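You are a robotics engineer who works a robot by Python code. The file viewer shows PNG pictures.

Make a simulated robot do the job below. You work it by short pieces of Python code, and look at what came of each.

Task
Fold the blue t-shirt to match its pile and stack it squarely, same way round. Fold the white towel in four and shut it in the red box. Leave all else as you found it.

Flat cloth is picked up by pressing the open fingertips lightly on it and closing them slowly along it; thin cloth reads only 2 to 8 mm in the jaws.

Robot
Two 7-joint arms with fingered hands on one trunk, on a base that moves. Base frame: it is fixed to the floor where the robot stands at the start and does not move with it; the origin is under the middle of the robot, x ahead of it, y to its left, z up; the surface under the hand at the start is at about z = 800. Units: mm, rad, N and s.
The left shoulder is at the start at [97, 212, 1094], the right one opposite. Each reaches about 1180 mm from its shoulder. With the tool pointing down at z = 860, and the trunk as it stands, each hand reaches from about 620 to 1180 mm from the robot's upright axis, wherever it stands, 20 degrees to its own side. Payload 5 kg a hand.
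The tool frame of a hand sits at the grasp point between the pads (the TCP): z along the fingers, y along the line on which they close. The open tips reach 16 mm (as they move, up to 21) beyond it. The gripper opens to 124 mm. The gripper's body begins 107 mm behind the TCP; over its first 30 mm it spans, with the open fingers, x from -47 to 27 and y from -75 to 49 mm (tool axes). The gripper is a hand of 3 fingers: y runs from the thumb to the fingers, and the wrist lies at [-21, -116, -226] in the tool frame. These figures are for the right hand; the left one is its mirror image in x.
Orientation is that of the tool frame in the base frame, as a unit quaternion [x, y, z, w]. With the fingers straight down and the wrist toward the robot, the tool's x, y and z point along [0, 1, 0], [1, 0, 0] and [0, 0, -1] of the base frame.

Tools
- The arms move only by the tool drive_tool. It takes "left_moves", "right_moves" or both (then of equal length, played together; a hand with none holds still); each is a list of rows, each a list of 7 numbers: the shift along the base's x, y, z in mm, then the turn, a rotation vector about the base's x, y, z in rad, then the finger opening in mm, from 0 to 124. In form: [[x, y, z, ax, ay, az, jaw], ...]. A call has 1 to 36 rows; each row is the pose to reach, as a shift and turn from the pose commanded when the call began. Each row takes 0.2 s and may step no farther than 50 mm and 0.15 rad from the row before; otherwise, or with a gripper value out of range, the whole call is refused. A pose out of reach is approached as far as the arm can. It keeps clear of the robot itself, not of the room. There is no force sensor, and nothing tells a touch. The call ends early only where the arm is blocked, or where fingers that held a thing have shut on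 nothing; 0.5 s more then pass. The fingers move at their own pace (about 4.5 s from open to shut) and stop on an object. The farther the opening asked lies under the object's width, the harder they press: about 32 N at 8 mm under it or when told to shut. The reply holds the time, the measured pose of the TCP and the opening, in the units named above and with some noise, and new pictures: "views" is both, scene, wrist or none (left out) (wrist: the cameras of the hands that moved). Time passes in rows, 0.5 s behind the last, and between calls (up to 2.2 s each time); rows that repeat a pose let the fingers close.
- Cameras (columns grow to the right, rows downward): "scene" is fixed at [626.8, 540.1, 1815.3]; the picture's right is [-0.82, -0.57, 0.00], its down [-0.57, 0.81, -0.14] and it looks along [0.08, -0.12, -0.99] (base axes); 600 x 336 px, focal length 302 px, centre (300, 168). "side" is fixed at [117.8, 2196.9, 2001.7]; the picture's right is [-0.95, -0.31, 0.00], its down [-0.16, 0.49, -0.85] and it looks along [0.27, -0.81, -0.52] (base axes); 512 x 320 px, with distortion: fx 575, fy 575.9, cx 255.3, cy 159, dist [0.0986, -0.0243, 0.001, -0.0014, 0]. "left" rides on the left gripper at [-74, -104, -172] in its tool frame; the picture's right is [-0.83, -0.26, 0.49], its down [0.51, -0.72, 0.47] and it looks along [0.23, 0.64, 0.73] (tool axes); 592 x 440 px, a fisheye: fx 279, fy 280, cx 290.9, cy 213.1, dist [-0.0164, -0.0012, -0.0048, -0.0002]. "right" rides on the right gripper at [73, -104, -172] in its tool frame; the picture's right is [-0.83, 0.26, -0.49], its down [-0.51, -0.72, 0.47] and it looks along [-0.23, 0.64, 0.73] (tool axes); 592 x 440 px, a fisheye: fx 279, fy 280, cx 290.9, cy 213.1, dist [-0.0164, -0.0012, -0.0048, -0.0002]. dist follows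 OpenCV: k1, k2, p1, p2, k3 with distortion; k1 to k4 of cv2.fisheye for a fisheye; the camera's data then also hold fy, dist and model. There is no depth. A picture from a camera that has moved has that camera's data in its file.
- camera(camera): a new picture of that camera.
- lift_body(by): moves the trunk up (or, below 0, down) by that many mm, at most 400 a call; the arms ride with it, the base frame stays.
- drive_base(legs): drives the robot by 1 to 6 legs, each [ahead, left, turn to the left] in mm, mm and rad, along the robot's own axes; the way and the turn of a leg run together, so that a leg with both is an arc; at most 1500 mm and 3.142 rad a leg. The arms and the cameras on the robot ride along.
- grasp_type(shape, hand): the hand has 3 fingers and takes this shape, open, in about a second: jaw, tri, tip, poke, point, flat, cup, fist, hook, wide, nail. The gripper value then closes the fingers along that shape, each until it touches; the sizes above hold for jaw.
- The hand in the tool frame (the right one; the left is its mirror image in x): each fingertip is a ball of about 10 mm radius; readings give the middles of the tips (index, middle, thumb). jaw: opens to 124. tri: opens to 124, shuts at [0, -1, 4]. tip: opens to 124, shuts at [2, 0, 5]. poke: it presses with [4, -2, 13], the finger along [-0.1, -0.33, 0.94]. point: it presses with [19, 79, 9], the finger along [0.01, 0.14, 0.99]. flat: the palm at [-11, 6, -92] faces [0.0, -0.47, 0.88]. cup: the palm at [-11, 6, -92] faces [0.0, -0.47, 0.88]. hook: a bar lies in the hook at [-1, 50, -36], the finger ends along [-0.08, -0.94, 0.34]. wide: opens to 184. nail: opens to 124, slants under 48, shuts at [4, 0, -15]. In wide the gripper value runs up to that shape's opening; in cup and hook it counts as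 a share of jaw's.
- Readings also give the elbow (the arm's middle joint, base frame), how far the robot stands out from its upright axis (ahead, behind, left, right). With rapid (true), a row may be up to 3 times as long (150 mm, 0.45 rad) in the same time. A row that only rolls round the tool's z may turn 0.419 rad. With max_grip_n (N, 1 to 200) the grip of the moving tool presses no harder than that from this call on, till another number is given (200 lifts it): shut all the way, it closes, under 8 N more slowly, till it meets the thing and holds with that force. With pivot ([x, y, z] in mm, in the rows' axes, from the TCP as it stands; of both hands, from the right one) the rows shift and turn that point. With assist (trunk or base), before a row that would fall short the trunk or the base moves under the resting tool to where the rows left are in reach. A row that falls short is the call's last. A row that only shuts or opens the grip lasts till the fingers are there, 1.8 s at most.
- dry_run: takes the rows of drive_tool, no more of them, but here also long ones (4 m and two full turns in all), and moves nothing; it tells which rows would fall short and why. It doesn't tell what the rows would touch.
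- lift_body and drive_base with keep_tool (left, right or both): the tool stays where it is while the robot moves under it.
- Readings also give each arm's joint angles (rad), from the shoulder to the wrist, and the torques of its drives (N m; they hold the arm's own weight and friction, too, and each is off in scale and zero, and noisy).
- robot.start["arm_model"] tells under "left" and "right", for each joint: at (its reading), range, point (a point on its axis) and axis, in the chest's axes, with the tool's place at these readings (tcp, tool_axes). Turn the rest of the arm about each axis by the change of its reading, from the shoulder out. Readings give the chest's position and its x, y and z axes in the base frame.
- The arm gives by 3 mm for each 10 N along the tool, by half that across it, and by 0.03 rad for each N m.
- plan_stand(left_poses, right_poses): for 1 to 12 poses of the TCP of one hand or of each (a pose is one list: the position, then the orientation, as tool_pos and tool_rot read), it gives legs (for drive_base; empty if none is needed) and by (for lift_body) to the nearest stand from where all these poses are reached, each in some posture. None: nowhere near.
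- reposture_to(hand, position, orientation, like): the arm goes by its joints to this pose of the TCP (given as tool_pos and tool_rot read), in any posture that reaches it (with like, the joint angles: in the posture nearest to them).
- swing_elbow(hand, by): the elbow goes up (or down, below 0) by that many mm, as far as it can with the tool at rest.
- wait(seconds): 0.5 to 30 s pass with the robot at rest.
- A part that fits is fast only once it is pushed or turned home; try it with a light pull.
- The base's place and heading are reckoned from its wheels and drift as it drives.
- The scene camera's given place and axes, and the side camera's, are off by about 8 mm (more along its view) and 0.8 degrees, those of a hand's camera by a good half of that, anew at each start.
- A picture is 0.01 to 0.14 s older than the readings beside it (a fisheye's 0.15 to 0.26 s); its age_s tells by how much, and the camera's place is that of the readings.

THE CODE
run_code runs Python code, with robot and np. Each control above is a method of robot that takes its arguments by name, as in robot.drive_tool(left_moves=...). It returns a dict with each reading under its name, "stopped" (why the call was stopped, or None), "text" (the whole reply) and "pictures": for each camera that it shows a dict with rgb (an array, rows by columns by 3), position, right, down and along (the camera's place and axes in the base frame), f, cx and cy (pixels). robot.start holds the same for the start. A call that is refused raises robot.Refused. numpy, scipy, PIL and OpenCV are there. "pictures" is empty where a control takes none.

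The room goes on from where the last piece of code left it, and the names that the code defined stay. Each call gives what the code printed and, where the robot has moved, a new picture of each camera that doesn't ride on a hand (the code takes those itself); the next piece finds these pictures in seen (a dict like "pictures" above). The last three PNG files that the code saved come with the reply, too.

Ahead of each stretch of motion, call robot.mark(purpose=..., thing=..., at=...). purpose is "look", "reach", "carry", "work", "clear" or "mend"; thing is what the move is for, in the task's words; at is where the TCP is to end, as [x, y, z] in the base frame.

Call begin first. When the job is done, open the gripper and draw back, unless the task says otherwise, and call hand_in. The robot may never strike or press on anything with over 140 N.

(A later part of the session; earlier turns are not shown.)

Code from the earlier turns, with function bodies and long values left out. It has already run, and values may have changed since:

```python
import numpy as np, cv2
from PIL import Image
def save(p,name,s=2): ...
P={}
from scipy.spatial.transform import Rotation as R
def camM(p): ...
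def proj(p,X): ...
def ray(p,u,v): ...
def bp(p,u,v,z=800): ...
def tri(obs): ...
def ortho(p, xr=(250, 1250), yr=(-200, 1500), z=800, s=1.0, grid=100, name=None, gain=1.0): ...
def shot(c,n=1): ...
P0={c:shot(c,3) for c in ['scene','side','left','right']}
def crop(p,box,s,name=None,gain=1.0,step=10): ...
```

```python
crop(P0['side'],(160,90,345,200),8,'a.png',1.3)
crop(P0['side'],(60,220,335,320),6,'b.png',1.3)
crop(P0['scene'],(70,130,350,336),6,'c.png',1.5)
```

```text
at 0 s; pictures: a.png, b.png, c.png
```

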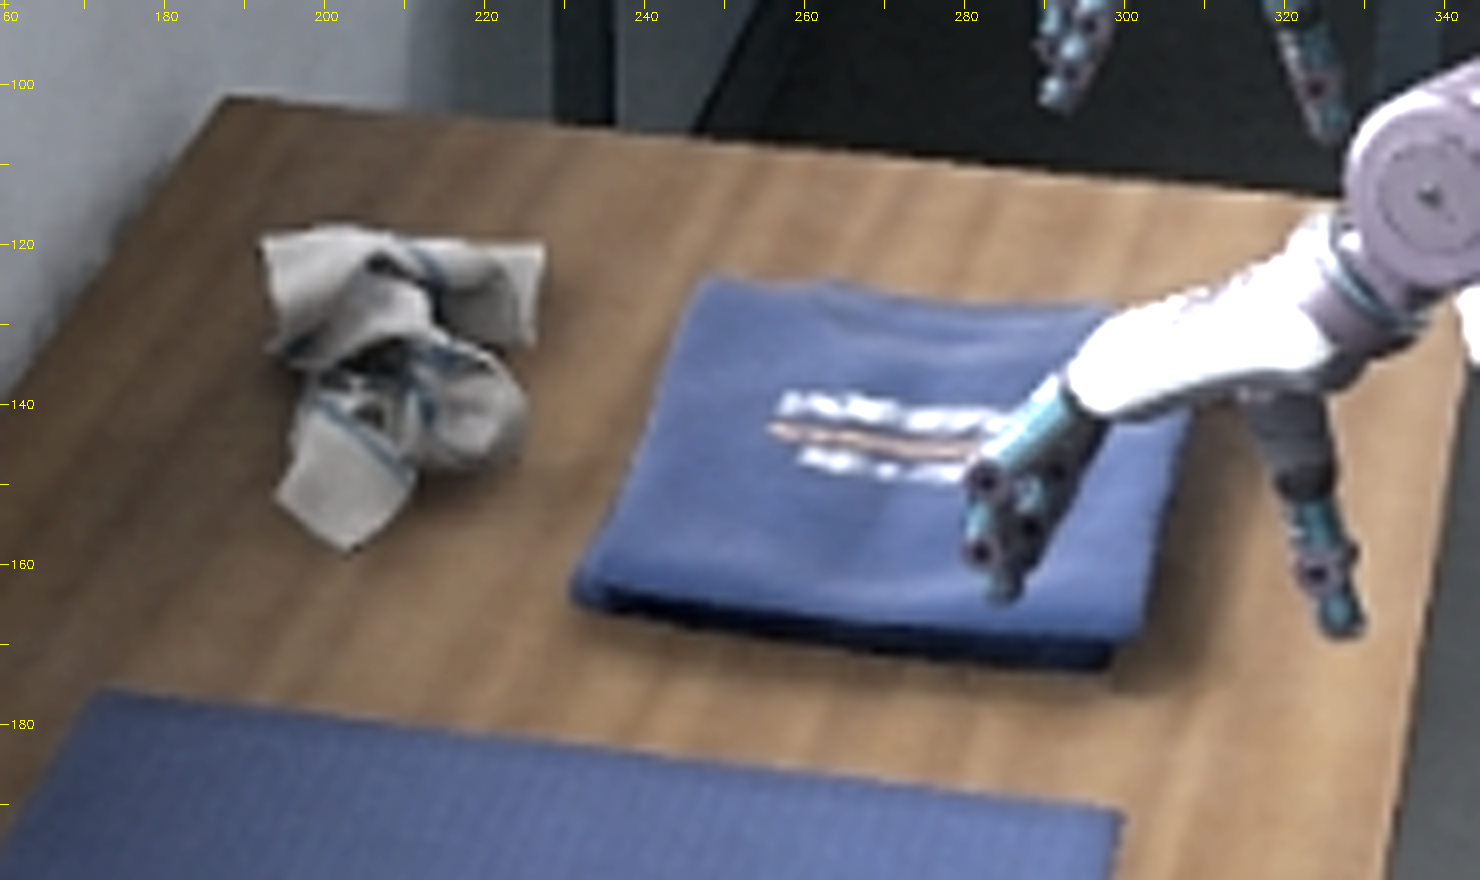

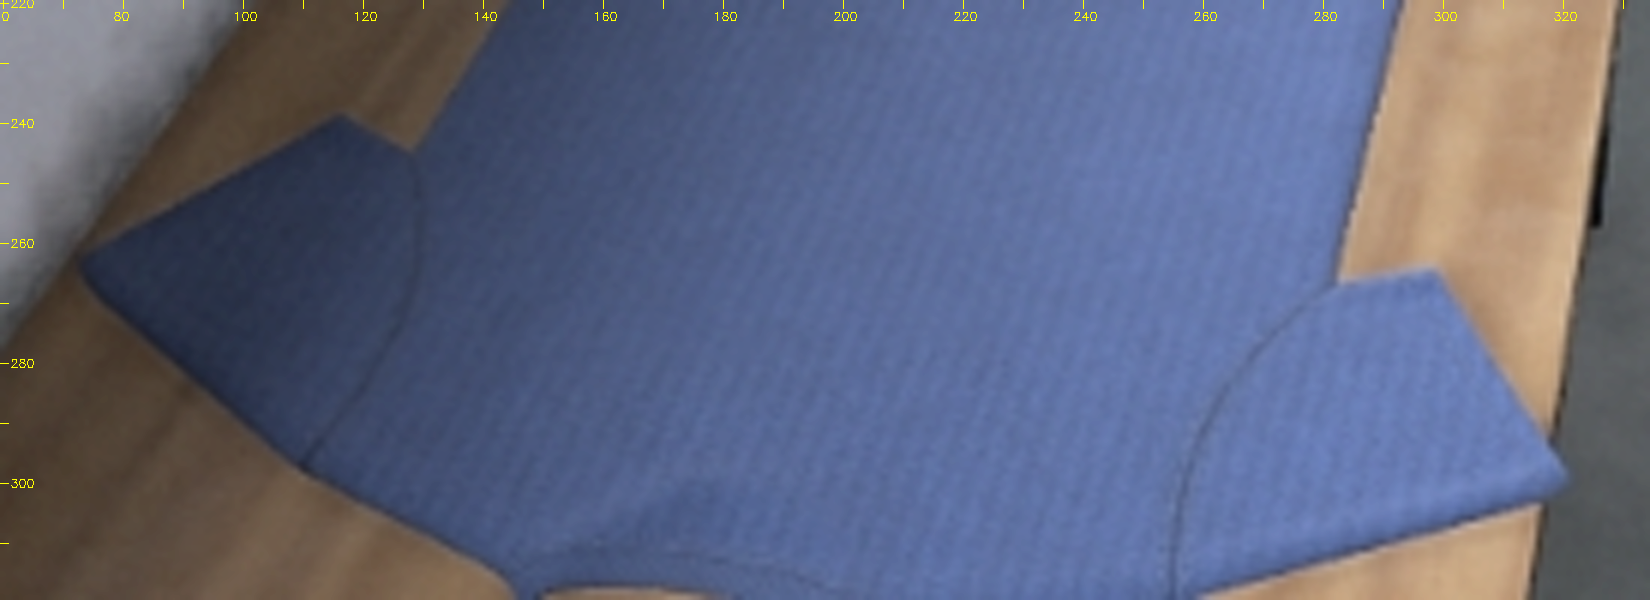

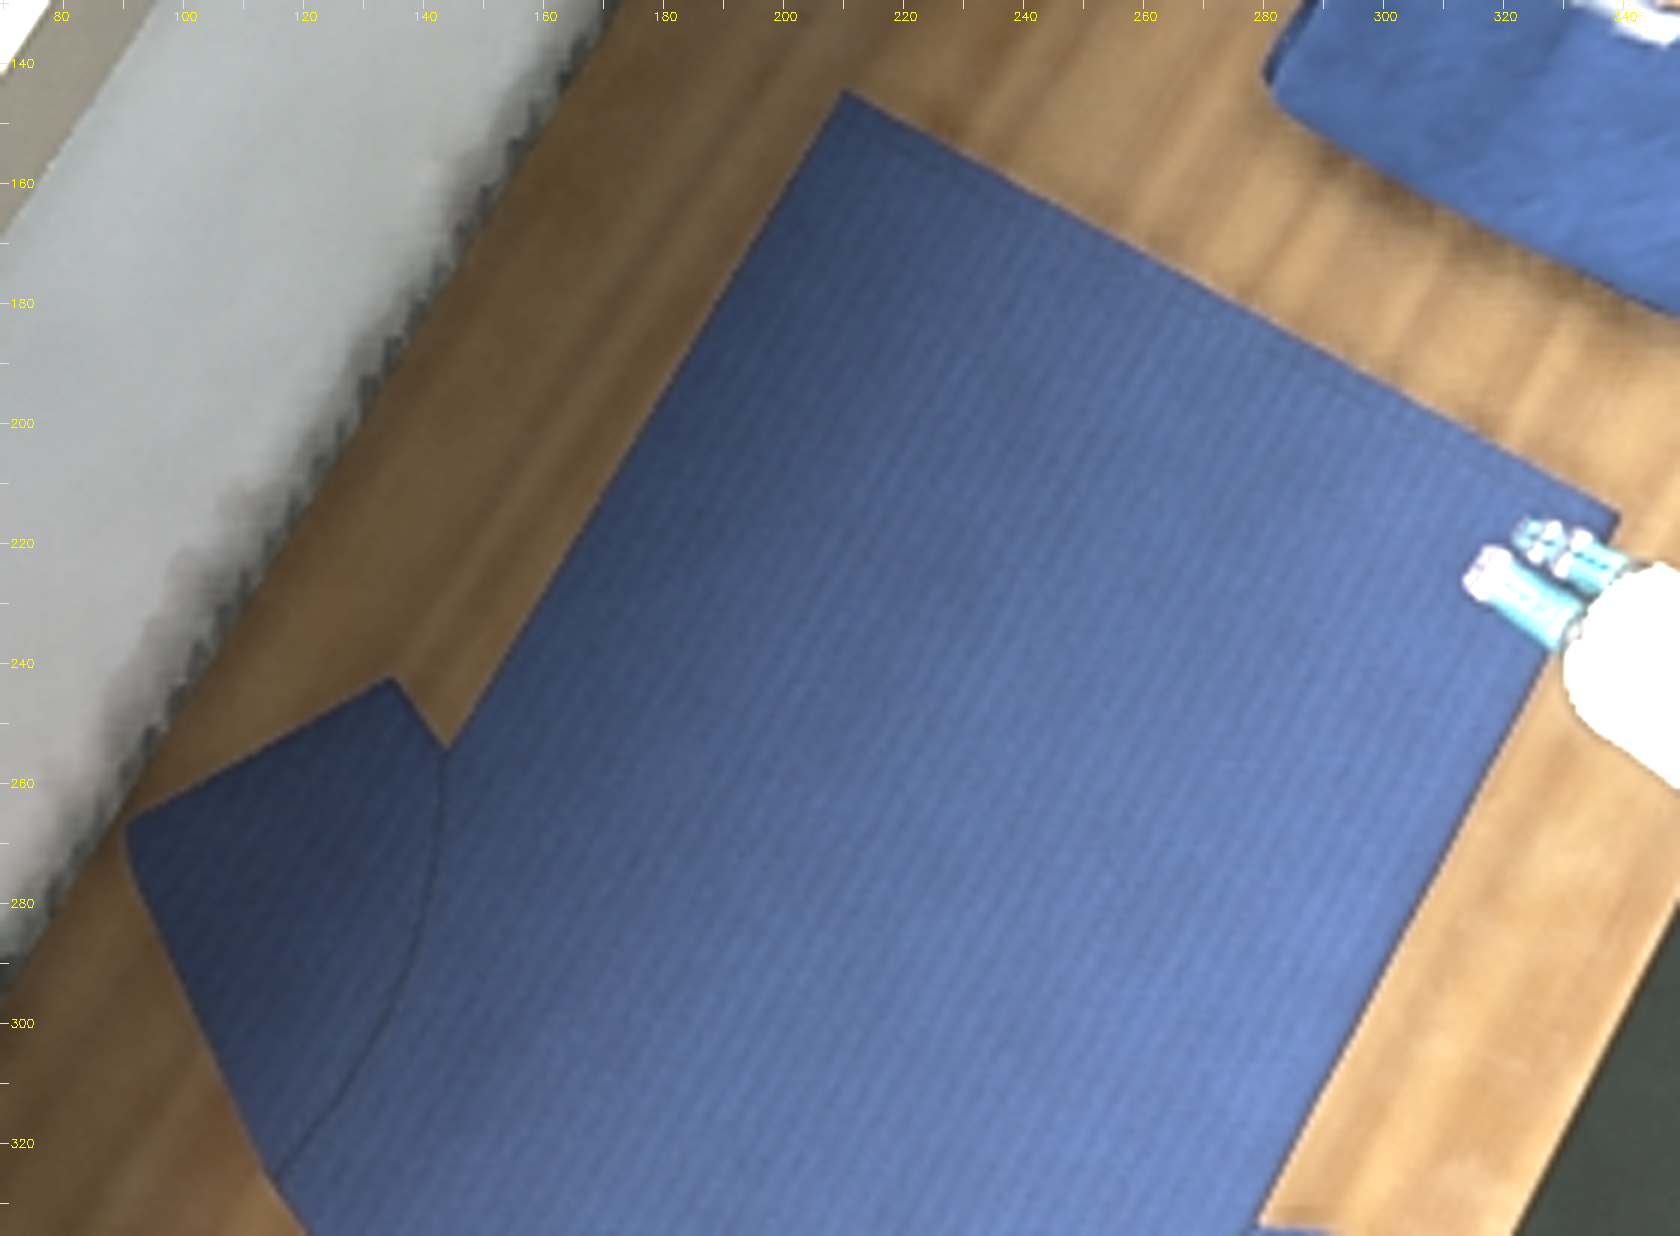

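```python
from scipy.optimize import least_squares
def cp(x0,y0,s): return lambda c,r:(x0+c/s-0.5,y0+r/s-0.5)
sA=cp(230,20,5); sC=cp(70,130,6); dA=cp(160,90,8); dB=cp(60,220,6); rB=cp(0,20,4); lC=cp(230,0,4); l15=cp(0,0,1.5); r15=cp(-592,0,1.5)
OBS={
 'hemN':dict(scene=sC(1621,514),side=dA(1126,812),left=lC(584,1079)),
 'hemF':dict(scene=sC(845,88),side=dA(96,687),left=lC(129,452),right=rB(498,32)),
 'pitF':dict(scene=sC(447,751),side=dB(413,152)),
 'cufF':dict(scene=sC(393,675),side=dB(341,113)),
 'tipF':dict(scene=sC(122,824),side=dB(76,260)),
 'shF':dict(scene=sC(272,1180),side=dB(303,468)),
 'pitN':dict(scene=sC(1256,1225),side=dB(1338,284),left=l15(256,584)),
 'cufN':dict(side=dB(1437,267),left=l15(273,621)),
 'tipN':dict(side=dB(1572,484)),
 'neckF':dict(side=dB(518,598)),
 'colF':dict(scene=sA(568,233),right=rB(1079,650),left=lC(965,165)),
 'colN':dict(scene=sA(762,322),right=rB(996,1010),left=lC(1197,268)),
 'O':dict(scene=sA(508,455),right=rB(638,492),left=lC(820,297)),
 'orF':dict(scene=sA(452,472),right=rB(608,415),left=lC(742,310),side=dA(778,430)),
 'orN':dict(scene=sA(628,560),right=rB(406,695),left=lC(968,431)),
 'rag':dict(scene=sA(118,495),right=rB(618,158),left=lC(372,350),side=dA(347,551)),
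 'rag2':dict(scene=sA(369,120),right=rB(1167,424),left=lC(767,95),side=dA(545,245)),
 'tabF':dict(side=dA(226,96),right=r15(1426,178)),
 'Rthumb':dict(scene=sA(991,343),side=dA(1326,124)),
 'Rindex':dict(scene=sA(782,222)),
 'Rmid':dict(scene=sA(795,174)),
 'Lthumb':dict(side=dA(1342,618)),
 'Lindex':dict(scene=sC(1533,538)),
}
flat=['hemN','hemF','pitF','cufF','tipF','shF','pitN','cufN','tipN','neckF','tabF']
S=robot.start
def tipw(S,h,i): return np.array(S[h+'_tool_pos'])+R.from_quat(S[h+'_tool_rot']).apply(S[h+'_fingertips'][i])
known={'Rthumb':tipw(S,'right',2),'Rindex':tipw(S,'right',0),'Rmid':tipw(S,'right',1),'Lthumb':tipw(S,'left',2),'Lindex':tipw(S,'left',0)}
def adj(p,d):
    q=dict(p); M=camM(p); U,_,Vt=np.linalg.svd(M); M=U@Vt
    q['position']=p['position']+d[:3]@M
    M2=R.from_rotvec(d[3:]).as_matrix()@M
    q['right'],q['down'],q['along']=M2
    return q
cams=['scene','side','left','right']; names=list(OBS)
X0=[]
for n in names:
    o=OBS[n]
    if n in known: X0.append(known[n])
    elif n in flat: c=list(o)[0]; X0.append(bp(P0[c],*o[c]))
    else: X0.append(tri([(P0[c],*o[c]) for c in o])[0])
def res(x):
    D=x[:24].reshape(4,6); zt=x[24]; X=x[25:].reshape(-1,3); r=[]
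    Q={c:adj(P0[c],D[i]) for i,c in enumerate(cams)}
    for i,c in enumerate(cams):
        sp,sr=((5,0.008) if i<2 else (3.5,0.006))
        r+=list(D[i,:3]/np.array([sp,sp,sp*1.5]))+list(D[i,3:]/sr)
    r.append((zt-801)/5)
    for n,Xn in zip(names,X):
        for c,uv in OBS[n].items(): r+=list((proj(Q[c],Xn)-uv)/0.6)
        if n in flat: r.append((Xn[2]-zt)/1.0)
        if n in known: r+=list((Xn-known[n])/2.5)
    return np.array(r)
sol=least_squares(res,np.r_[np.zeros(24),800,np.ravel(X0)],loss='soft_l1',x_scale='jac')
D=sol.x[:24].reshape(4,6); DC=dict(zip(cams,D)); print(np.round(D,4)); print('zt',sol.x[24], 'cost',sol.cost)
F=dict(zip(names,sol.x[25:].reshape(-1,3)))
Q0={c:adj(P0[c],DC[c]) for c in cams}
for n in names: print(n,F[n].round(1),{c:(proj(Q0[c],F[n])-uv).round(1).tolist() for c,uv in OBS[n].items()}, (F[n]-known[n]).round(1) if n in known else '')
```

```text
[[-6.4580e-01  2.5515e+00  7.7645e+00  6.3000e-03  4.7000e-03  6.3000e-03]
 [-1.5686e+00  1.3521e+00  1.3604e+00 -2.7000e-03  9.0000e-04  6.9000e-03]
 [ 2.0993e+00  2.6937e+00 -1.8447e+00  2.4000e-03 -3.5000e-03 -5.9000e-03]
 [-1.0800e-01 -3.5338e+00  2.4382e+00 -1.2500e-02 -1.2000e-03 -2.8000e-03]]
zt 805.6107097329011 cost 15.972201493925615
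hemN [513.1 483.1 805.8] {'scene': [0.1, 0.0], 'side': [-0.4, 0.2], 'left': [0.1, 0.0]} 
hemF [1003.1  541.8  805.8] {'scene': [0.2, 0.3], 'side': [0.0, 0.5], 'left': [-0.0, -0.0], 'right': [0.4, -0.1]} 
pitF [956.1 953.4 805.5] {'scene': [-0.1, 0.0], 'side': [0.1, -0.1]} 
cufF [1006.4  939.   805.8] {'scene': [-0.3, -0.3], 'side': [0.4, 0.4]} 
tipF [1073.9 1083.2  805.8] {'scene': [-0.0, -0.2], 'side': [0.1, 0.3]} 
shF [ 890.8 1174.2  805.5] {'scene': [0.3, 0.2], 'side': [-0.3, -0.2]} 
pitN [461.6 893.6 805.1] {'scene': [-0.1, -0.1], 'side': [-0.4, -0.6], 'left': [-0.2, 0.5]} 
cufN [412.6 869.9 806. ] {'side': [0.6, 0.5], 'left': [0.1, -0.4]} 
tipN [316.1 993.8 805.6] {'side': [-0.0, -0.0]} 
neckF [ 755.  1215.9  805.6] {'side': [0.0, -0.0]} 
colF [792.   59.9 826.5] {'scene': [0.1, -0.0], 'right': [0.0, 0.0], 'left': [-0.1, 0.0]} 
colN [648.5  36.2 825.4] {'scene': [0.0, 0.0], 'right': [0.0, -0.1], 'left': [0.1, 0.0]} 
O [734.8 218.6 840.5] {'scene': [-0.1, -0.1], 'right': [0.0, -0.3], 'left': [0.3, 0.3]} 
orF [757.9 249.2 838.5] {'scene': [0.1, 0.0], 'right': [-0.0, 0.3], 'left': [-0.4, -0.1], 'side': [-0.0, -0.3]} 
orN [629.3 231.  838.2] {'scene': [0.1, 0.0], 'right': [-0.0, 0.1], 'left': [-0.2, -0.1]} 
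rag [939.8 385.8 807.2] {'scene': [-0.2, 0.0], 'right': [-0.0, -0.1], 'left': [0.2, 0.0], 'side': [0.0, -0.0]} 
rag2 [953.5  71.  824.8] {'scene': [-0.3, -0.1], 'right': [-0.3, 0.1], 'left': [0.2, -0.2], 'side': [-0.0, -0.3]} 
tabF [1215.7  -84.3  805.3] {'side': [0.3, -0.3], 'right': [0.0, -0.3]} 
Rthumb [528.1  28.6 944.6] {'scene': [-0.1, -0.4], 'side': [0.1, 0.2]} [-1.   0.9  0.3]
Rindex [671.6  36.8 942.8] {'scene': [-0.2, -0.0]} [-1.3 -0.5  0.2]
Rmid [679.4   8.6 943. ] {'scene': [0.2, 1.0]} [ 5.8 -2.5  1.4]
Lthumb [411.6 533.5 962.7] {'side': [-0.3, -0.3]} [-2.   0.3 -1. ]
Lindex [557.3 524.7 963. ] {'scene': [0.2, 0.1]} [ 1.4  0.2 -0.1]
at 0 s; pictures: none, as the robot has not moved
```

```python
TH=np.radians(6.83); O2=(F['hemN']+F['hemF'])[:2]/2
U=np.array([np.cos(TH),np.sin(TH),0]); V=np.array([-np.sin(TH),np.cos(TH),0]); Z=np.array([0,0,1.])
OW=np.r_[O2,0]
def W(u,v=None,z=None):
    if v is None: a=np.asarray(u,float); return OW+a[...,0:1]*U+a[...,1:2]*V+a[...,2:3]*Z
    return OW+u*U+v*V+z*Z
def T(X): X=np.asarray(X,float)-OW; return np.stack([X@U,X@V,X@Z],-1)
for n in names: print(n,T(F[n]).round(1))
def orthoT(p,ur=(-450,450),vr=(-650,1000),z=805,s=1.0,grid=50,name=None,gain=1.0,pts=None):
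    us=np.arange(ur[1],ur[0],-1/s); vs=np.arange(vr[1],vr[0],-1/s)
    Vv,Uu=np.meshgrid(vs,us); uv=proj(p,W(np.stack([Uu,Vv,np.full_like(Uu,z)],-1))).astype(np.float32)
    im=cv2.remap(p['rgb'],uv[...,0],uv[...,1],cv2.INTER_CUBIC)
    im=np.ascontiguousarray(np.clip(im.astype(float)*gain,0,255).astype(np.uint8))
    if grid:
        ov=im.copy()
        for x in range(int(np.ceil(ur[0]/grid))*grid,int(ur[1])+1,grid):
            r=int(round((ur[1]-x)*s)); cv2.line(ov,(0,r),(im.shape[1],r),(255,255,0),1)
            for a in (im,ov): cv2.putText(a,str(x),(2,r-2),0,0.45,(255,255,0),1)
        for y in range(int(np.ceil(vr[0]/grid))*grid,int(vr[1])+1,grid):
            c=int(round((vr[1]-y)*s)); cv2.line(ov,(c,0),(c,im.shape[0]),(255,255,0),1)
            for a in (im,ov): cv2.putText(a,str(y),(c+2,12),0,0.45,(255,255,0),1)
        im=cv2.addWeighted(im,0.78,ov,0.22,0)
    if pts is not None:
        for q in pts: cv2.circle(im,(int(round((vr[1]-q[1])*s)),int(round((ur[1]-q[0])*s))),3,(255,0,0),-1)
    if name: Image.fromarray(im).save(name)
    return im
orthoT(Q0['scene'],(-260,160),(-520,-60),z=828,s=2.5,name='a.png',gain=1.3)
orthoT(Q0['side'],name='b.png',gain=1.2)
orthoT(Q0['scene'],name='c.png',gain=1.2)
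print(T([0,0,0]))
# window sill
print(T(tri([(Q0['scene'],253/3,290/3),(Q0['side'],281/3,283/3)])[0]))
print(T(tri([(Q0['scene'],296/3,232/3),(Q0['side'],328/3,287/3)])[0]))
```

```text
hemN [-246.8   -0.   805.8]
hemF [246.8   0.  805.8]
pitF [249.  414.3 805.5]
cufF [297.3 394.  805.8]
tipF [381.4 529.1 805.8]
shF [210.5 641.3 805.5]
pitN [-249.1  413.7  805.1]
cufN [-300.5  396.   806. ]
tipN [-381.6  530.5  805.6]
neckF [ 80.6 698.8 805.6]
colF [ -20.2 -453.4  826.5]
colN [-165.5 -459.8  825.4]
O [ -58.1 -289.   840.5]
orF [ -31.5 -261.4  838.5]
orN [-161.4 -264.1  838.2]
rag [ 165.4 -147.3  807.2]
rag2 [ 141.5 -461.6  824.8]
tabF [ 383.4 -647.   805.3]
Rthumb [-285.9 -453.   944.6]
Rindex [-142.4 -462.   942.8]
Rmid [-138.1 -491.   943. ]
Lthumb [-341.6   62.1  962.7]
Lindex [-197.9   36.   963. ]
[-813.67145819 -418.66151239    0.        ]
[ 465.87749694   59.8692018  1136.05911628]
[ 453.33705846    1.36933898 1118.67135054]
at 0 s; pictures: a.png, b.png, c.png
```

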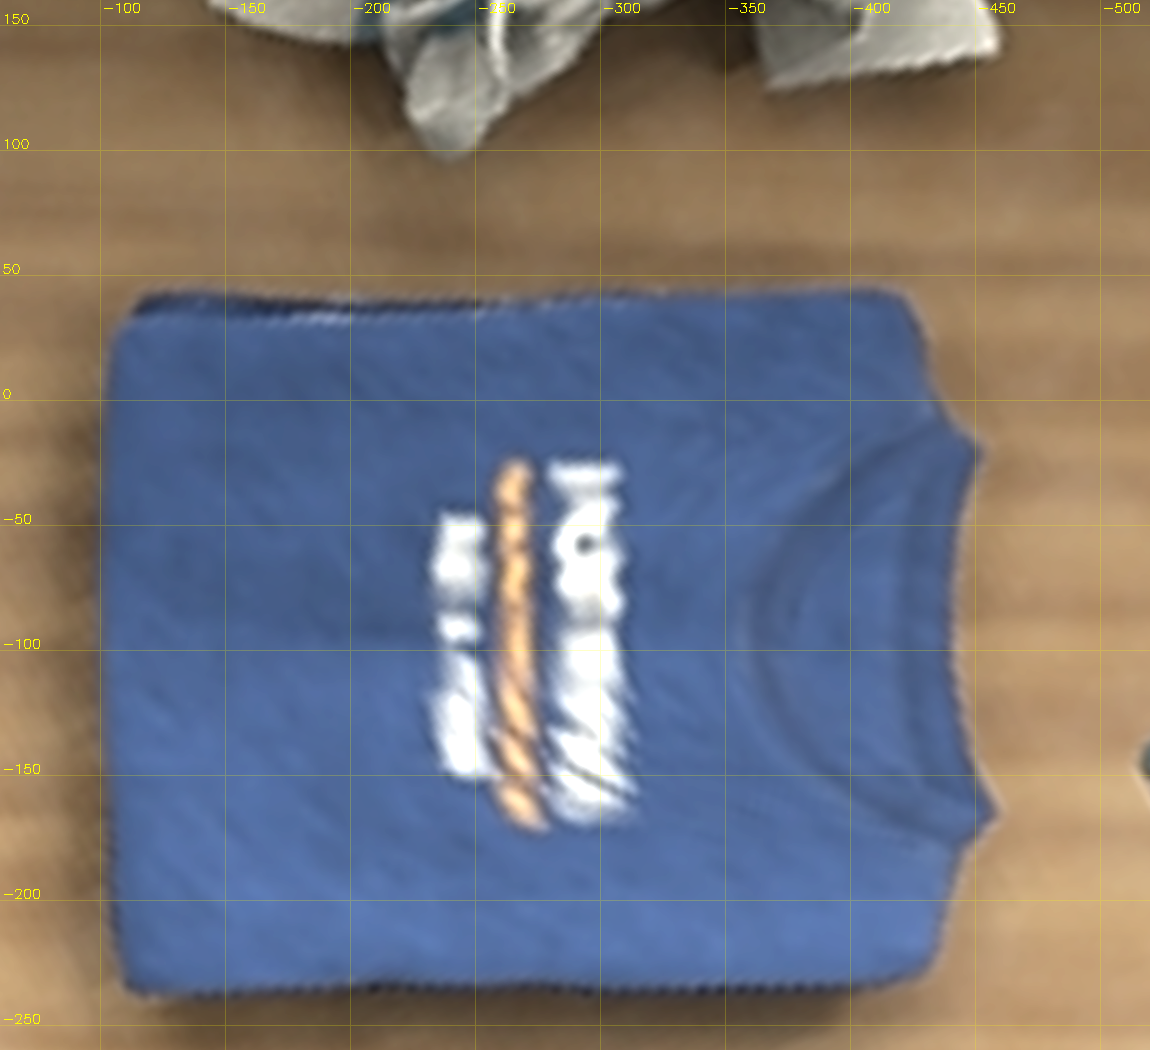

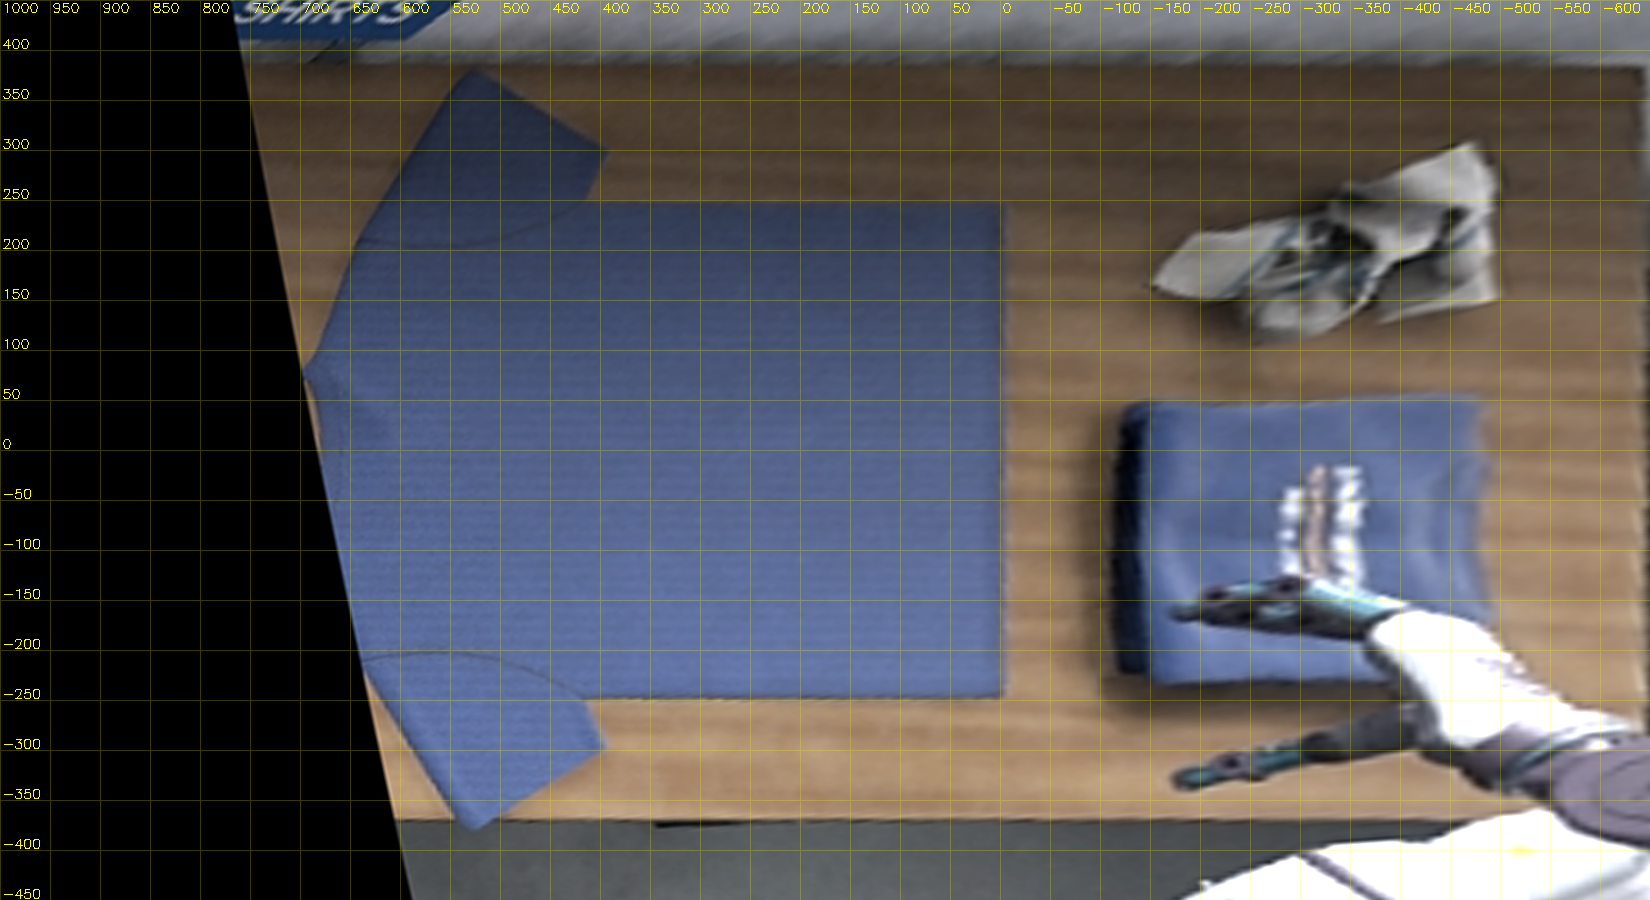

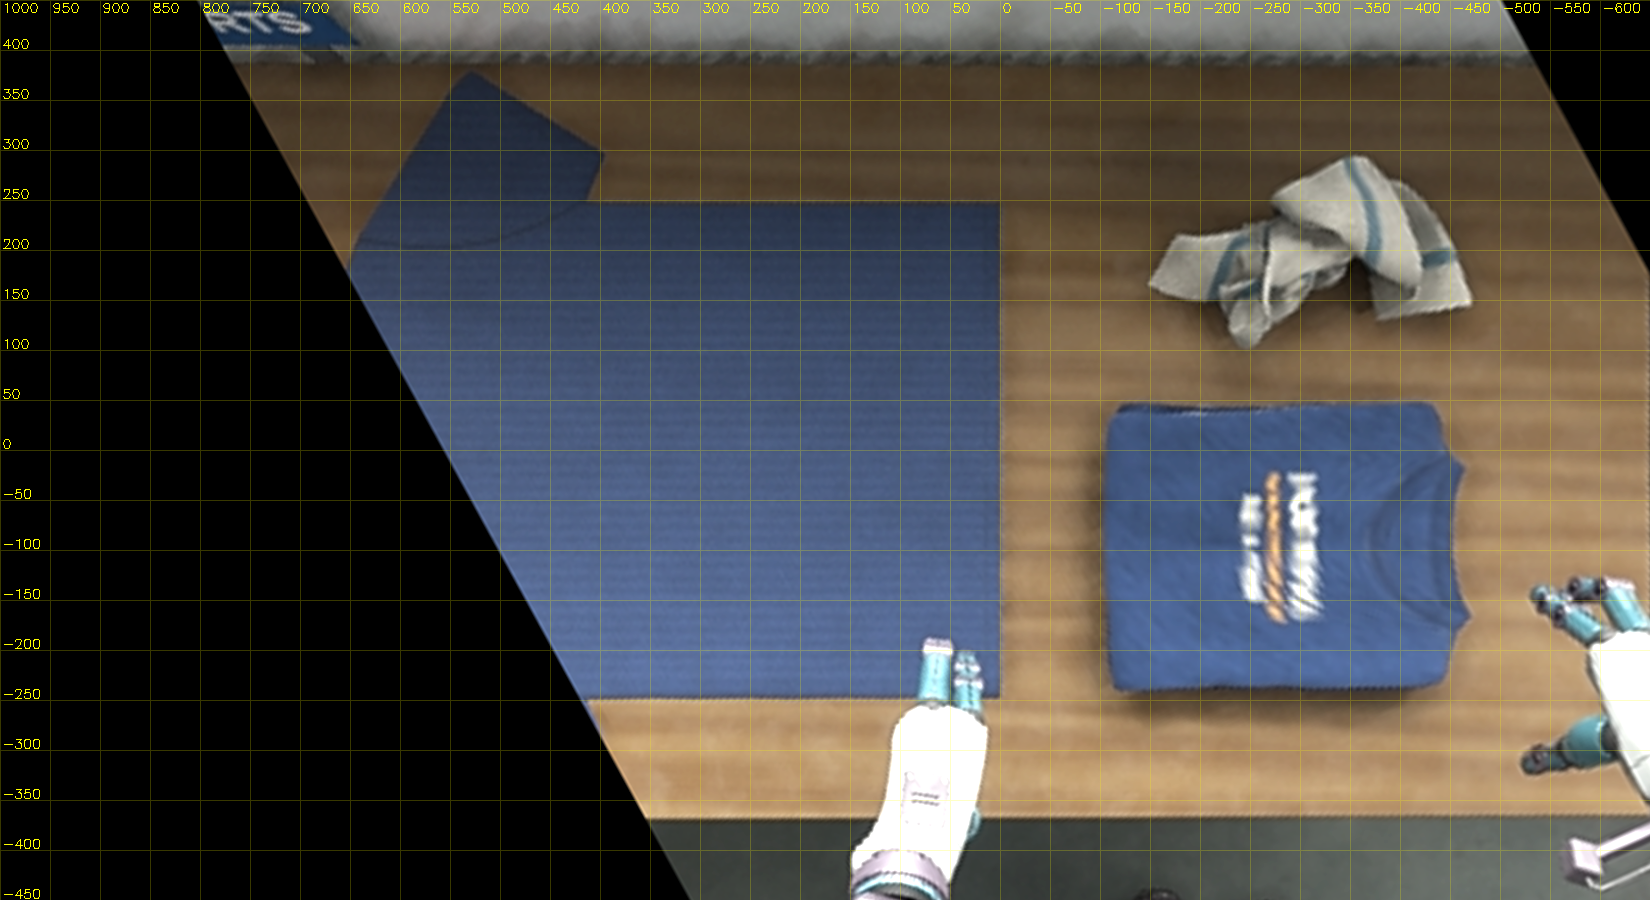

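```python
AM=robot.start['arm_model']
def fk(h,q,full=False):
    m=AM[h]; Rm=np.eye(3); t=np.zeros(3); pts=[]; axs=[]
    for i in range(7):
        p=np.array(m['point'][i]); a=np.array(m['axis'][i]); a=a/np.linalg.norm(a)
        pts.append(Rm@p+t); axs.append(Rm@a)
        Ri=R.from_rotvec(a*(q[i]-m['at'][i])).as_matrix()
        t=Rm@(p-Ri@p)+t; Rm=Rm@Ri
    pos=Rm@np.array(m['tcp'])+t; Rt=Rm@np.array(m['tool_axes']).T
    return (pos,Rt,np.array(pts),np.array(axs)) if full else (pos,Rt)
def ik(h,pos,Rt,q0,it=60):
    # pos,Rt in chest axes
    m=AM[h]; lo,hi=np.array(m['range']).T; q=np.array(q0,float)
    for _ in range(it):
        p,Rc,pts,axs=fk(h,q,True)
        e=np.r_[(pos-p)/300,R.from_matrix(Rt@Rc.T).as_rotvec()]
        if np.linalg.norm(e)<1e-3: break
        J=np.vstack([np.cross(axs,p-pts).T/300,axs.T])
        w=np.ones(7)
        for k in range(3):
            Jw=J*w; dq=w*(Jw.T@np.linalg.solve(Jw@Jw.T+1e-3*np.eye(6),e))
            bad=((q>=hi-0.031)&(dq>0))|((q<=lo+0.031)&(dq<0))
            if not bad.any(): break
            w[bad]=0
        dq*=min(1,0.3/max(abs(dq).max(),1e-9)); q=np.clip(q+dq,lo+0.03,hi-0.03)
    return q,np.linalg.norm(e[:3])*300,np.linalg.norm(e[3:])
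RD=np.array([[0,1,0],[1,0,0],[0,0,-1]],float).T   # fingers down, wrist to the robot
CP=np.array(S['chest position']); CA=np.array(S['chest axes'])
def toch(pos,Rt,cp=CP,ca=CA): return ca@(np.array(pos)-cp), ca@Rt
def Rt_(yaw=0,pitch=0,roll=0):
    # yaw about z; pitch>0: fingers point ahead; roll>0: fingers point to the left
    return (R.from_rotvec([0,0,yaw])*R.from_rotvec([roll,0,0])*R.from_rotvec([0,-pitch,0])).as_matrix()@RD
for h in ['left','right']:
    p,Rc,pts,axs=fk(h,AM[h]['at'],True); print(h,(pts@CA+CP).round(0))
for pitch in (0,0.3,-0.3,0.6,-0.6):
  print('pitch',pitch)
  for y in (0,120,250,400):
    s=''
    for x in range(400,1300,50):
        q,ep,er=ik('left',*toch([x,y,822],Rt_(0,pitch)),AM['left']['at'])
        s+=' %4d'%x if ep<2 and er<0.01 else '    .'
    print(y,s)
```

```text
left [[  98.  128. 1094.]
 [  98.  212. 1094.]
 [  75.  337. 1029.]
 [  52.  645.  894.]
 [ 162.  639.  988.]
 [ 368.  555. 1191.]
 [ 401.  555. 1147.]]
right [[  98. -128. 1094.]
 [  98. -212. 1094.]
 [ 218. -288. 1110.]
 [ 518. -435. 1152.]
 [ 532. -291. 1163.]
 [ 487.    6. 1172.]
 [ 520.    6. 1128.]]
pitch 0
0     .    .    .  550  600  650  700    .    .    .    .    .    .    .    .    .    .    .
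120     .    .    .    .  600  650  700  750  800  850  900    .    .    .    .    .    .    .
250     .    .    .    .  600  650  700  750  800  850  900  950 1000    .    .    .    .    .
400     .    .    .  550  600  650  700  750  800  850  900  950 1000 1050    .    .    .    .
pitch 0.3
0     .    .    .    .  600  650  700  750    .    .    .    .    .    .    .    .    .    .
120     .    .    .    .    .  650  700  750  800  850  900  950    .    .    .    .    .    .
250     .    .    .    .    .  650  700  750  800  850  900  950 1000 1050    .    .    .    .
400     .    .    .    .  600  650  700  750  800  850  900  950 1000 1050 1100    .    .    .
pitch -0.3
0     .    .  500  550  600  650    .    .    .    .    .    .    .    .    .    .    .    .
120     .    .  500  550  600  650  700  750  800  850    .    .    .    .    .    .    .    .
250     .    .  500  550  600  650  700  750  800  850  900  950    .    .    .    .    .    .
400     .  450  500  550  600  650  700  750  800  850  900  950 1000    .    .    .    .    .
pitch 0.6
0     .    .    .    .  600  650  700  750  800  850  900    .    .    .    .    .    .    .
120     .    .    .    .    .  650  700  750  800  850  900  950 1000    .    .    .    .    .
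250     .    .    .    .    .  650  700  750  800  850  900  950 1000 1050 1100    .    .    .
400     .    .    .    .  600  650  700  750  800  850  900  950 1000 1050 1100 1150    .    .
pitch -0.6
0   400  450  500  550    .    .    .    .    .    .    .    .    .    .    .    .    .    .
120     .  450  500  550  600  650  700  750    .    .    .    .    .    .    .    .    .    .
250     .  450  500  550  600  650  700  750  800  850    .    .    .    .    .    .    .    .
400   400  450  500  550  600  650  700  750  800  850  900    .    .    .    .    .    .    .
at 0 s; pictures: none, as the robot has not moved
```

```python
def row(Scur,h,pos,Rt,jaw):
    p0=np.array(Scur[h+'_tool_pos']); R0=R.from_quat(Scur[h+'_tool_rot'])
    return list(np.array(pos)-p0)+list((R.from_matrix(Rt)*R0.inv()).as_rotvec())+[jaw]
for tgt,pit in [([1100,250,822],0),([1140,250,822],0.4),([480,250,822],0),([480,250,822],-0.4),([700,0,822],0)]:
    r=robot.dry_run(left_moves=[row(S,'left',tgt,Rt_(0,pit),60)])
    print(tgt,pit,r['text'])
print(r.keys())
```

```text
[1100, 250, 822] 0 every row is in reach
left fingertips at the last pose, as now bent (base frame): [[1171.0, 241.0, 818.0], [1172.0, 266.0, 817.0], [1028.0, 250.0, 820.0]]
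[1140, 250, 822] 0.4 every row is in reach
left fingertips at the last pose, as now bent (base frame): [[1207.0, 241.0, 846.0], [1208.0, 266.0, 846.0], [1074.0, 250.0, 792.0]]
[480, 250, 822] 0 left hand would fall short: row 1 (row 1: joint 4 at its end (1 is at the shoulder); short by 188.0 mm and 0.0 rad; the last pose is in reach with the trunk moved by 150.0 mm; with assist the robot looks for a place from which the rows are in reach)
left fingertips at the last pose, as now bent (base frame): [[551.0, 241.0, 818.0], [552.0, 266.0, 817.0], [408.0, 250.0, 820.0]]
[480, 250, 822] -0.4 every row is in reach
left fingertips at the last pose, as now bent (base frame): [[544.0, 241.0, 791.0], [544.0, 266.0, 790.0], [413.0, 250.0, 848.0]]
[700, 0, 822] 0 left hand would fall short: row 1 (row 1: the arm would meet the other arm; short by 86.0 mm and 0.0 rad; the last pose is in reach with the trunk moved by 100.0 mm; with assist the robot looks for a place from which the rows are in reach)
left fingertips at the last pose, as now bent (base frame): [[771.0, -9.0, 818.0], [772.0, 16.0, 817.0], [628.0, 0.0, 820.0]]
dict_keys(['stopped', 'text', 'left hand would fall short', 'left fingertips at the last pose, as now bent (base frame)', 'pictures'])
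at 0 s; pictures: scene, side
```

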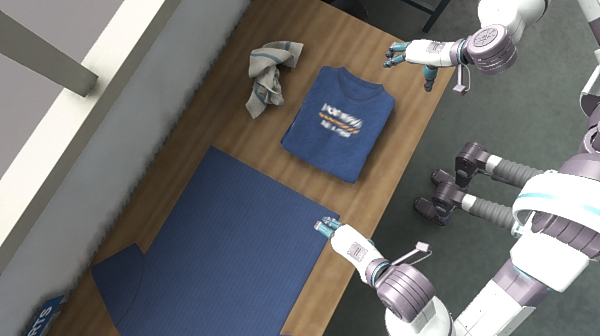

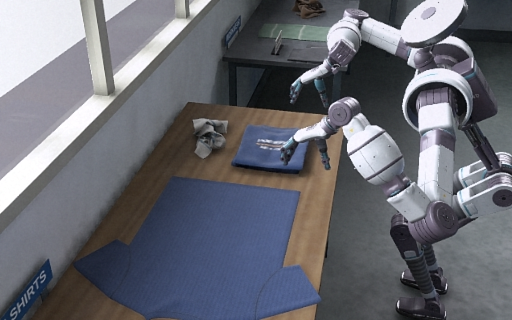

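```python
crop(P0['side'],(200,0,400,90),8,'a.png',1.8)
crop(P0['right'],(300,0,592,440),3,'b.png',1.6)
crop(P0['left'],(0,250,250,440),5,'c.png',1.3)
```

```text
at 0 s; pictures: a.png, b.png, c.png
```

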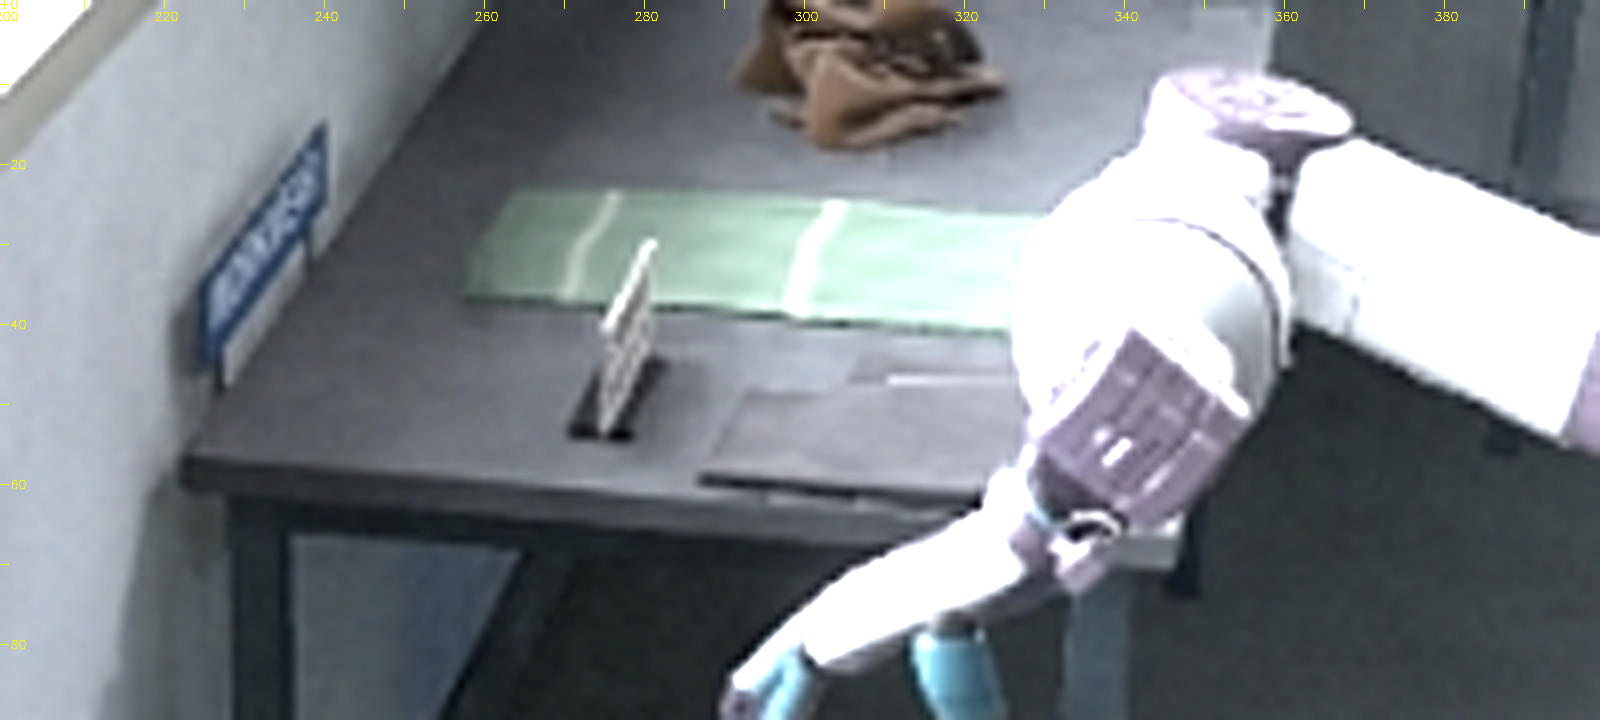

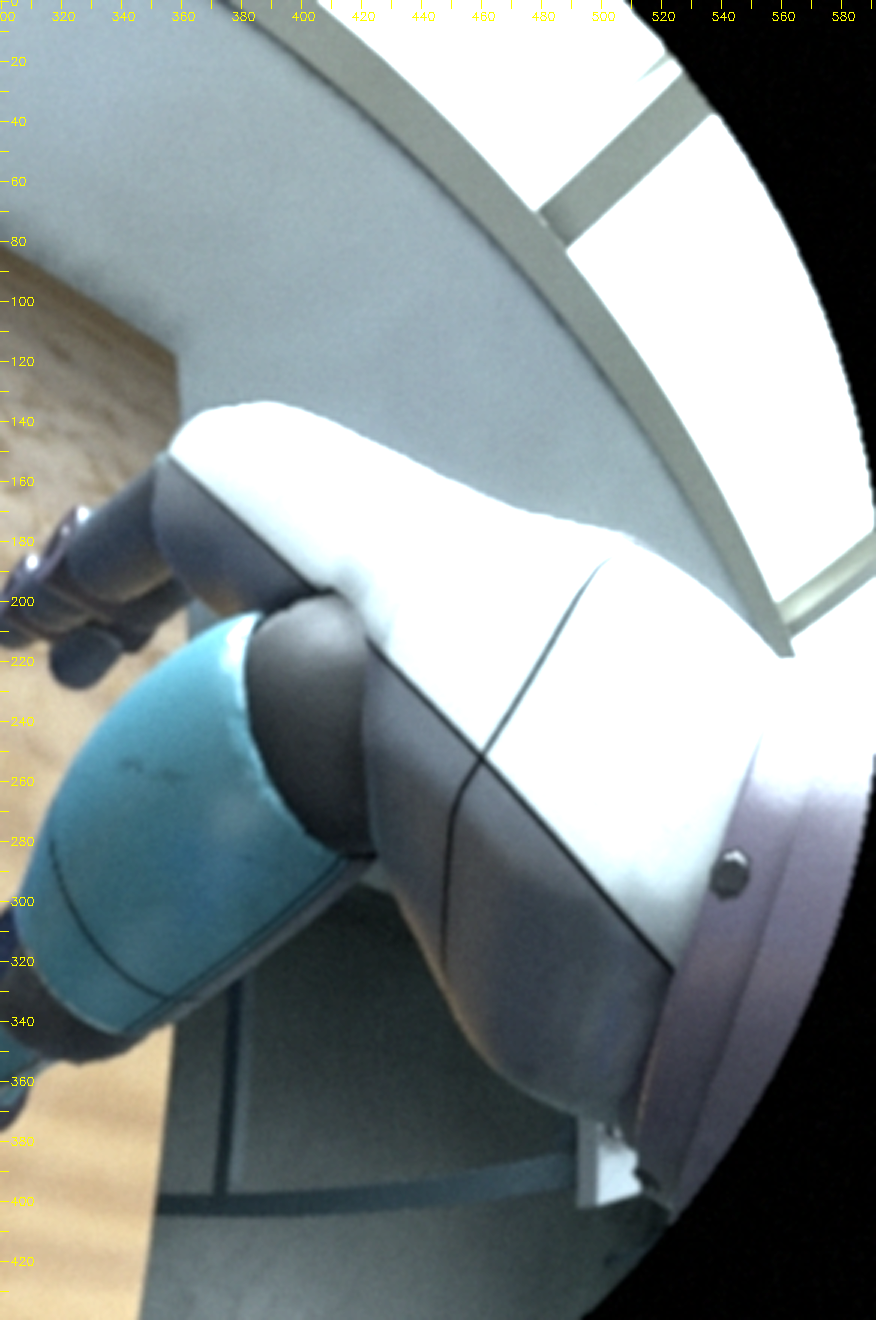

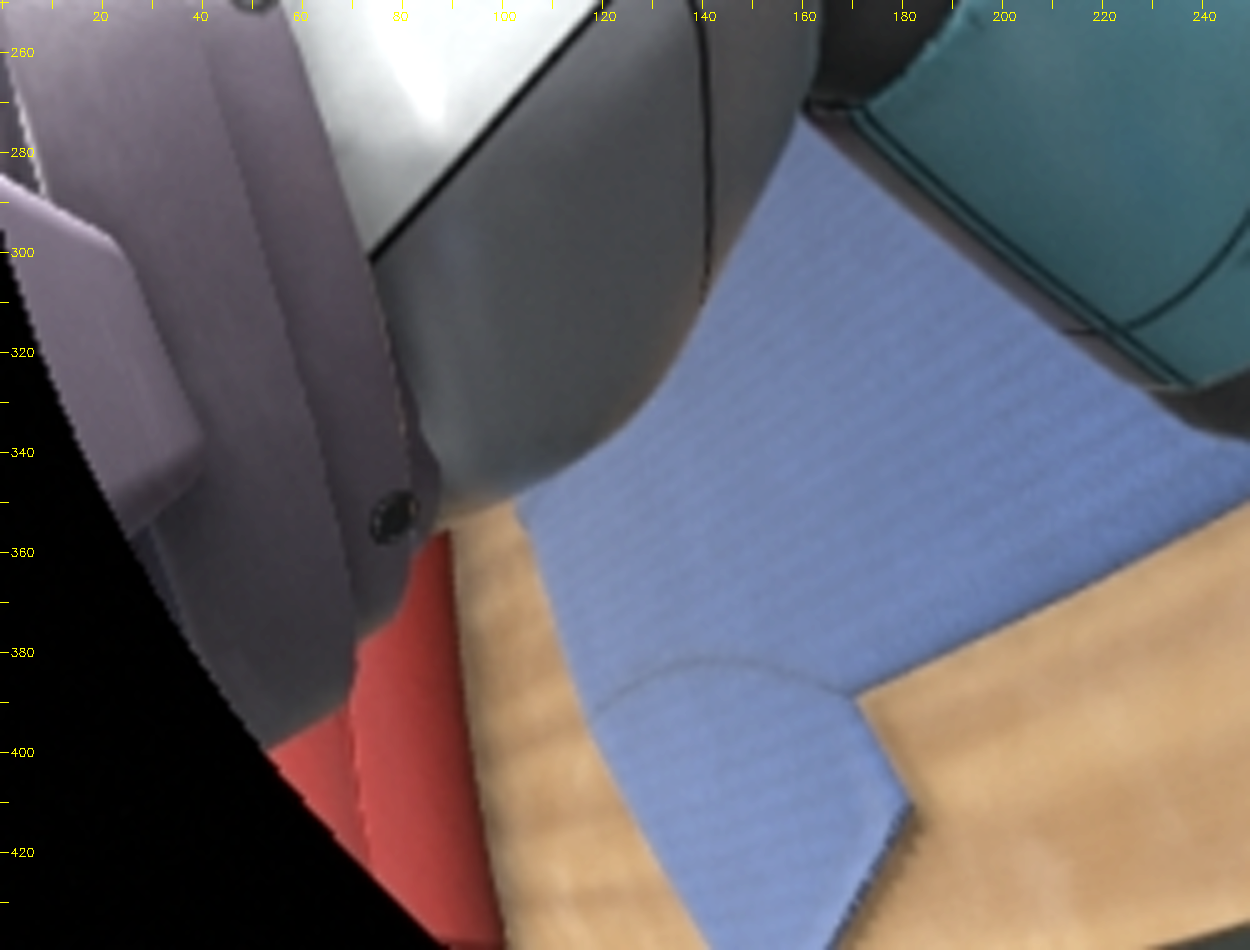

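```python
r=robot.dry_run(left_moves=[row(S,'left',p,Rt_(0,0),60) for p in ([610,295,900],[610,295,818],[800,295,1010],[1000,295,830])],
                right_moves=[row(S,'right',p,Rt_(0,0),60) for p in ([700,-205,900],[700,-205,818],[800,-205,920],[890,-205,830])])
print(r['text'])
ST={'r':S}
LOG=[]
def upd(r):
    ST['r']=r; LOG.append({k:v for k,v in r.items() if k!='pictures'}); return r
def brief(r):
    print('t',r['t'],'stopped',r['stopped'],'base',r['robot x, y, heading'],'chest',r['chest position'])
    for h in ('left','right'):
        print(h,'T',T(r[h+'_tool_pos']).round(1),'w',r[h+'_gripper_width'],'q',r[h+'_joint angles'],'tq',r[h+'_joint torques'],'tips',r[h+'_fingertips'])
def leg_to(u,v,head=TH):
    x,y,a=ST['r']['robot x, y, heading']; d=W(u,v,0)[:2]-[x,y]
    return [float(d[0]*np.cos(a)+d[1]*np.sin(a)),float(-d[0]*np.sin(a)+d[1]*np.cos(a)),float(head-a)]
def arc_leg(u,v,head=TH):
    # the way and the turn run together: undo the arc's bend
    a,l,t=leg_to(u,v,head)
    if abs(t)<1e-4: return [a,l,t]
    M=np.array([[np.sin(t),-(1-np.cos(t))],[1-np.cos(t),np.sin(t)]])/t
    s=np.linalg.solve(M,[a,l]); return [float(s[0]),float(s[1]),t]
print(leg_to(-935,230),arc_leg(-935,230))
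if 'every row is in reach' in r['text']:
    robot.mark(purpose='reach',thing='blue t-shirt',at=W(-450,763,966).tolist())
    r=upd(robot.drive_base(legs=[arc_leg(-935,230)])); brief(r); print(T(np.r_[r['robot x, y, heading'][:2],0]))
    P1={c:shot(c,2) for c in ['left','right']}
    Image.fromarray(np.hstack([P1['left']['rgb'],P1['right']['rgb']])).resize((1776,660),Image.LANCZOS).save('lr.png')
```

```text
every row is in reach
left fingertips at the last pose, as now bent (base frame): [[1071.0, 286.0, 826.0], [1072.0, 311.0, 825.0], [928.0, 295.0, 828.0]]
right fingertips at the last pose, as now bent (base frame): [[961.0, -196.0, 826.0], [962.0, -221.0, 825.0], [818.0, -205.0, 828.0]]
[-192.5190945076355, 630.2097383404728, 0.11620598791121271] [-155.68532766223834, 640.6863272782576, 0.11620598791121271]
t 6.1 stopped None base [-198.3, 619.1, 0.153] chest [-118.9, 631.7, 1106.0]
left T [-468.2  767.1  966.3] w 123.5 q [0.297, 1.068, 0.96, 2.286, 1.318, -1.691, 0.284] tq [6.91, 31.52, 12.94, 1.5, -0.29, 1.11, 0.24] tips [[-8.7, 71.1, 3.2], [15.5, 72.0, 5.1], [-0.2, -71.2, 1.8]]
right T [-337.   265.3  946.4] w 123.9 q [2.327, 0.559, -1.504, 2.276, 1.103, -1.686, 1.674] tq [32.49, -0.17, 17.51, -4.19, -1.25, -0.13, 0.06] tips [[9.4, 71.3, 3.7], [-16.8, 71.8, 4.7], [0.2, -72.6, 2.0]]
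[-936.9384312   219.62757052    0.        ]
at 6 s; pictures: scene, side, lr.png
```

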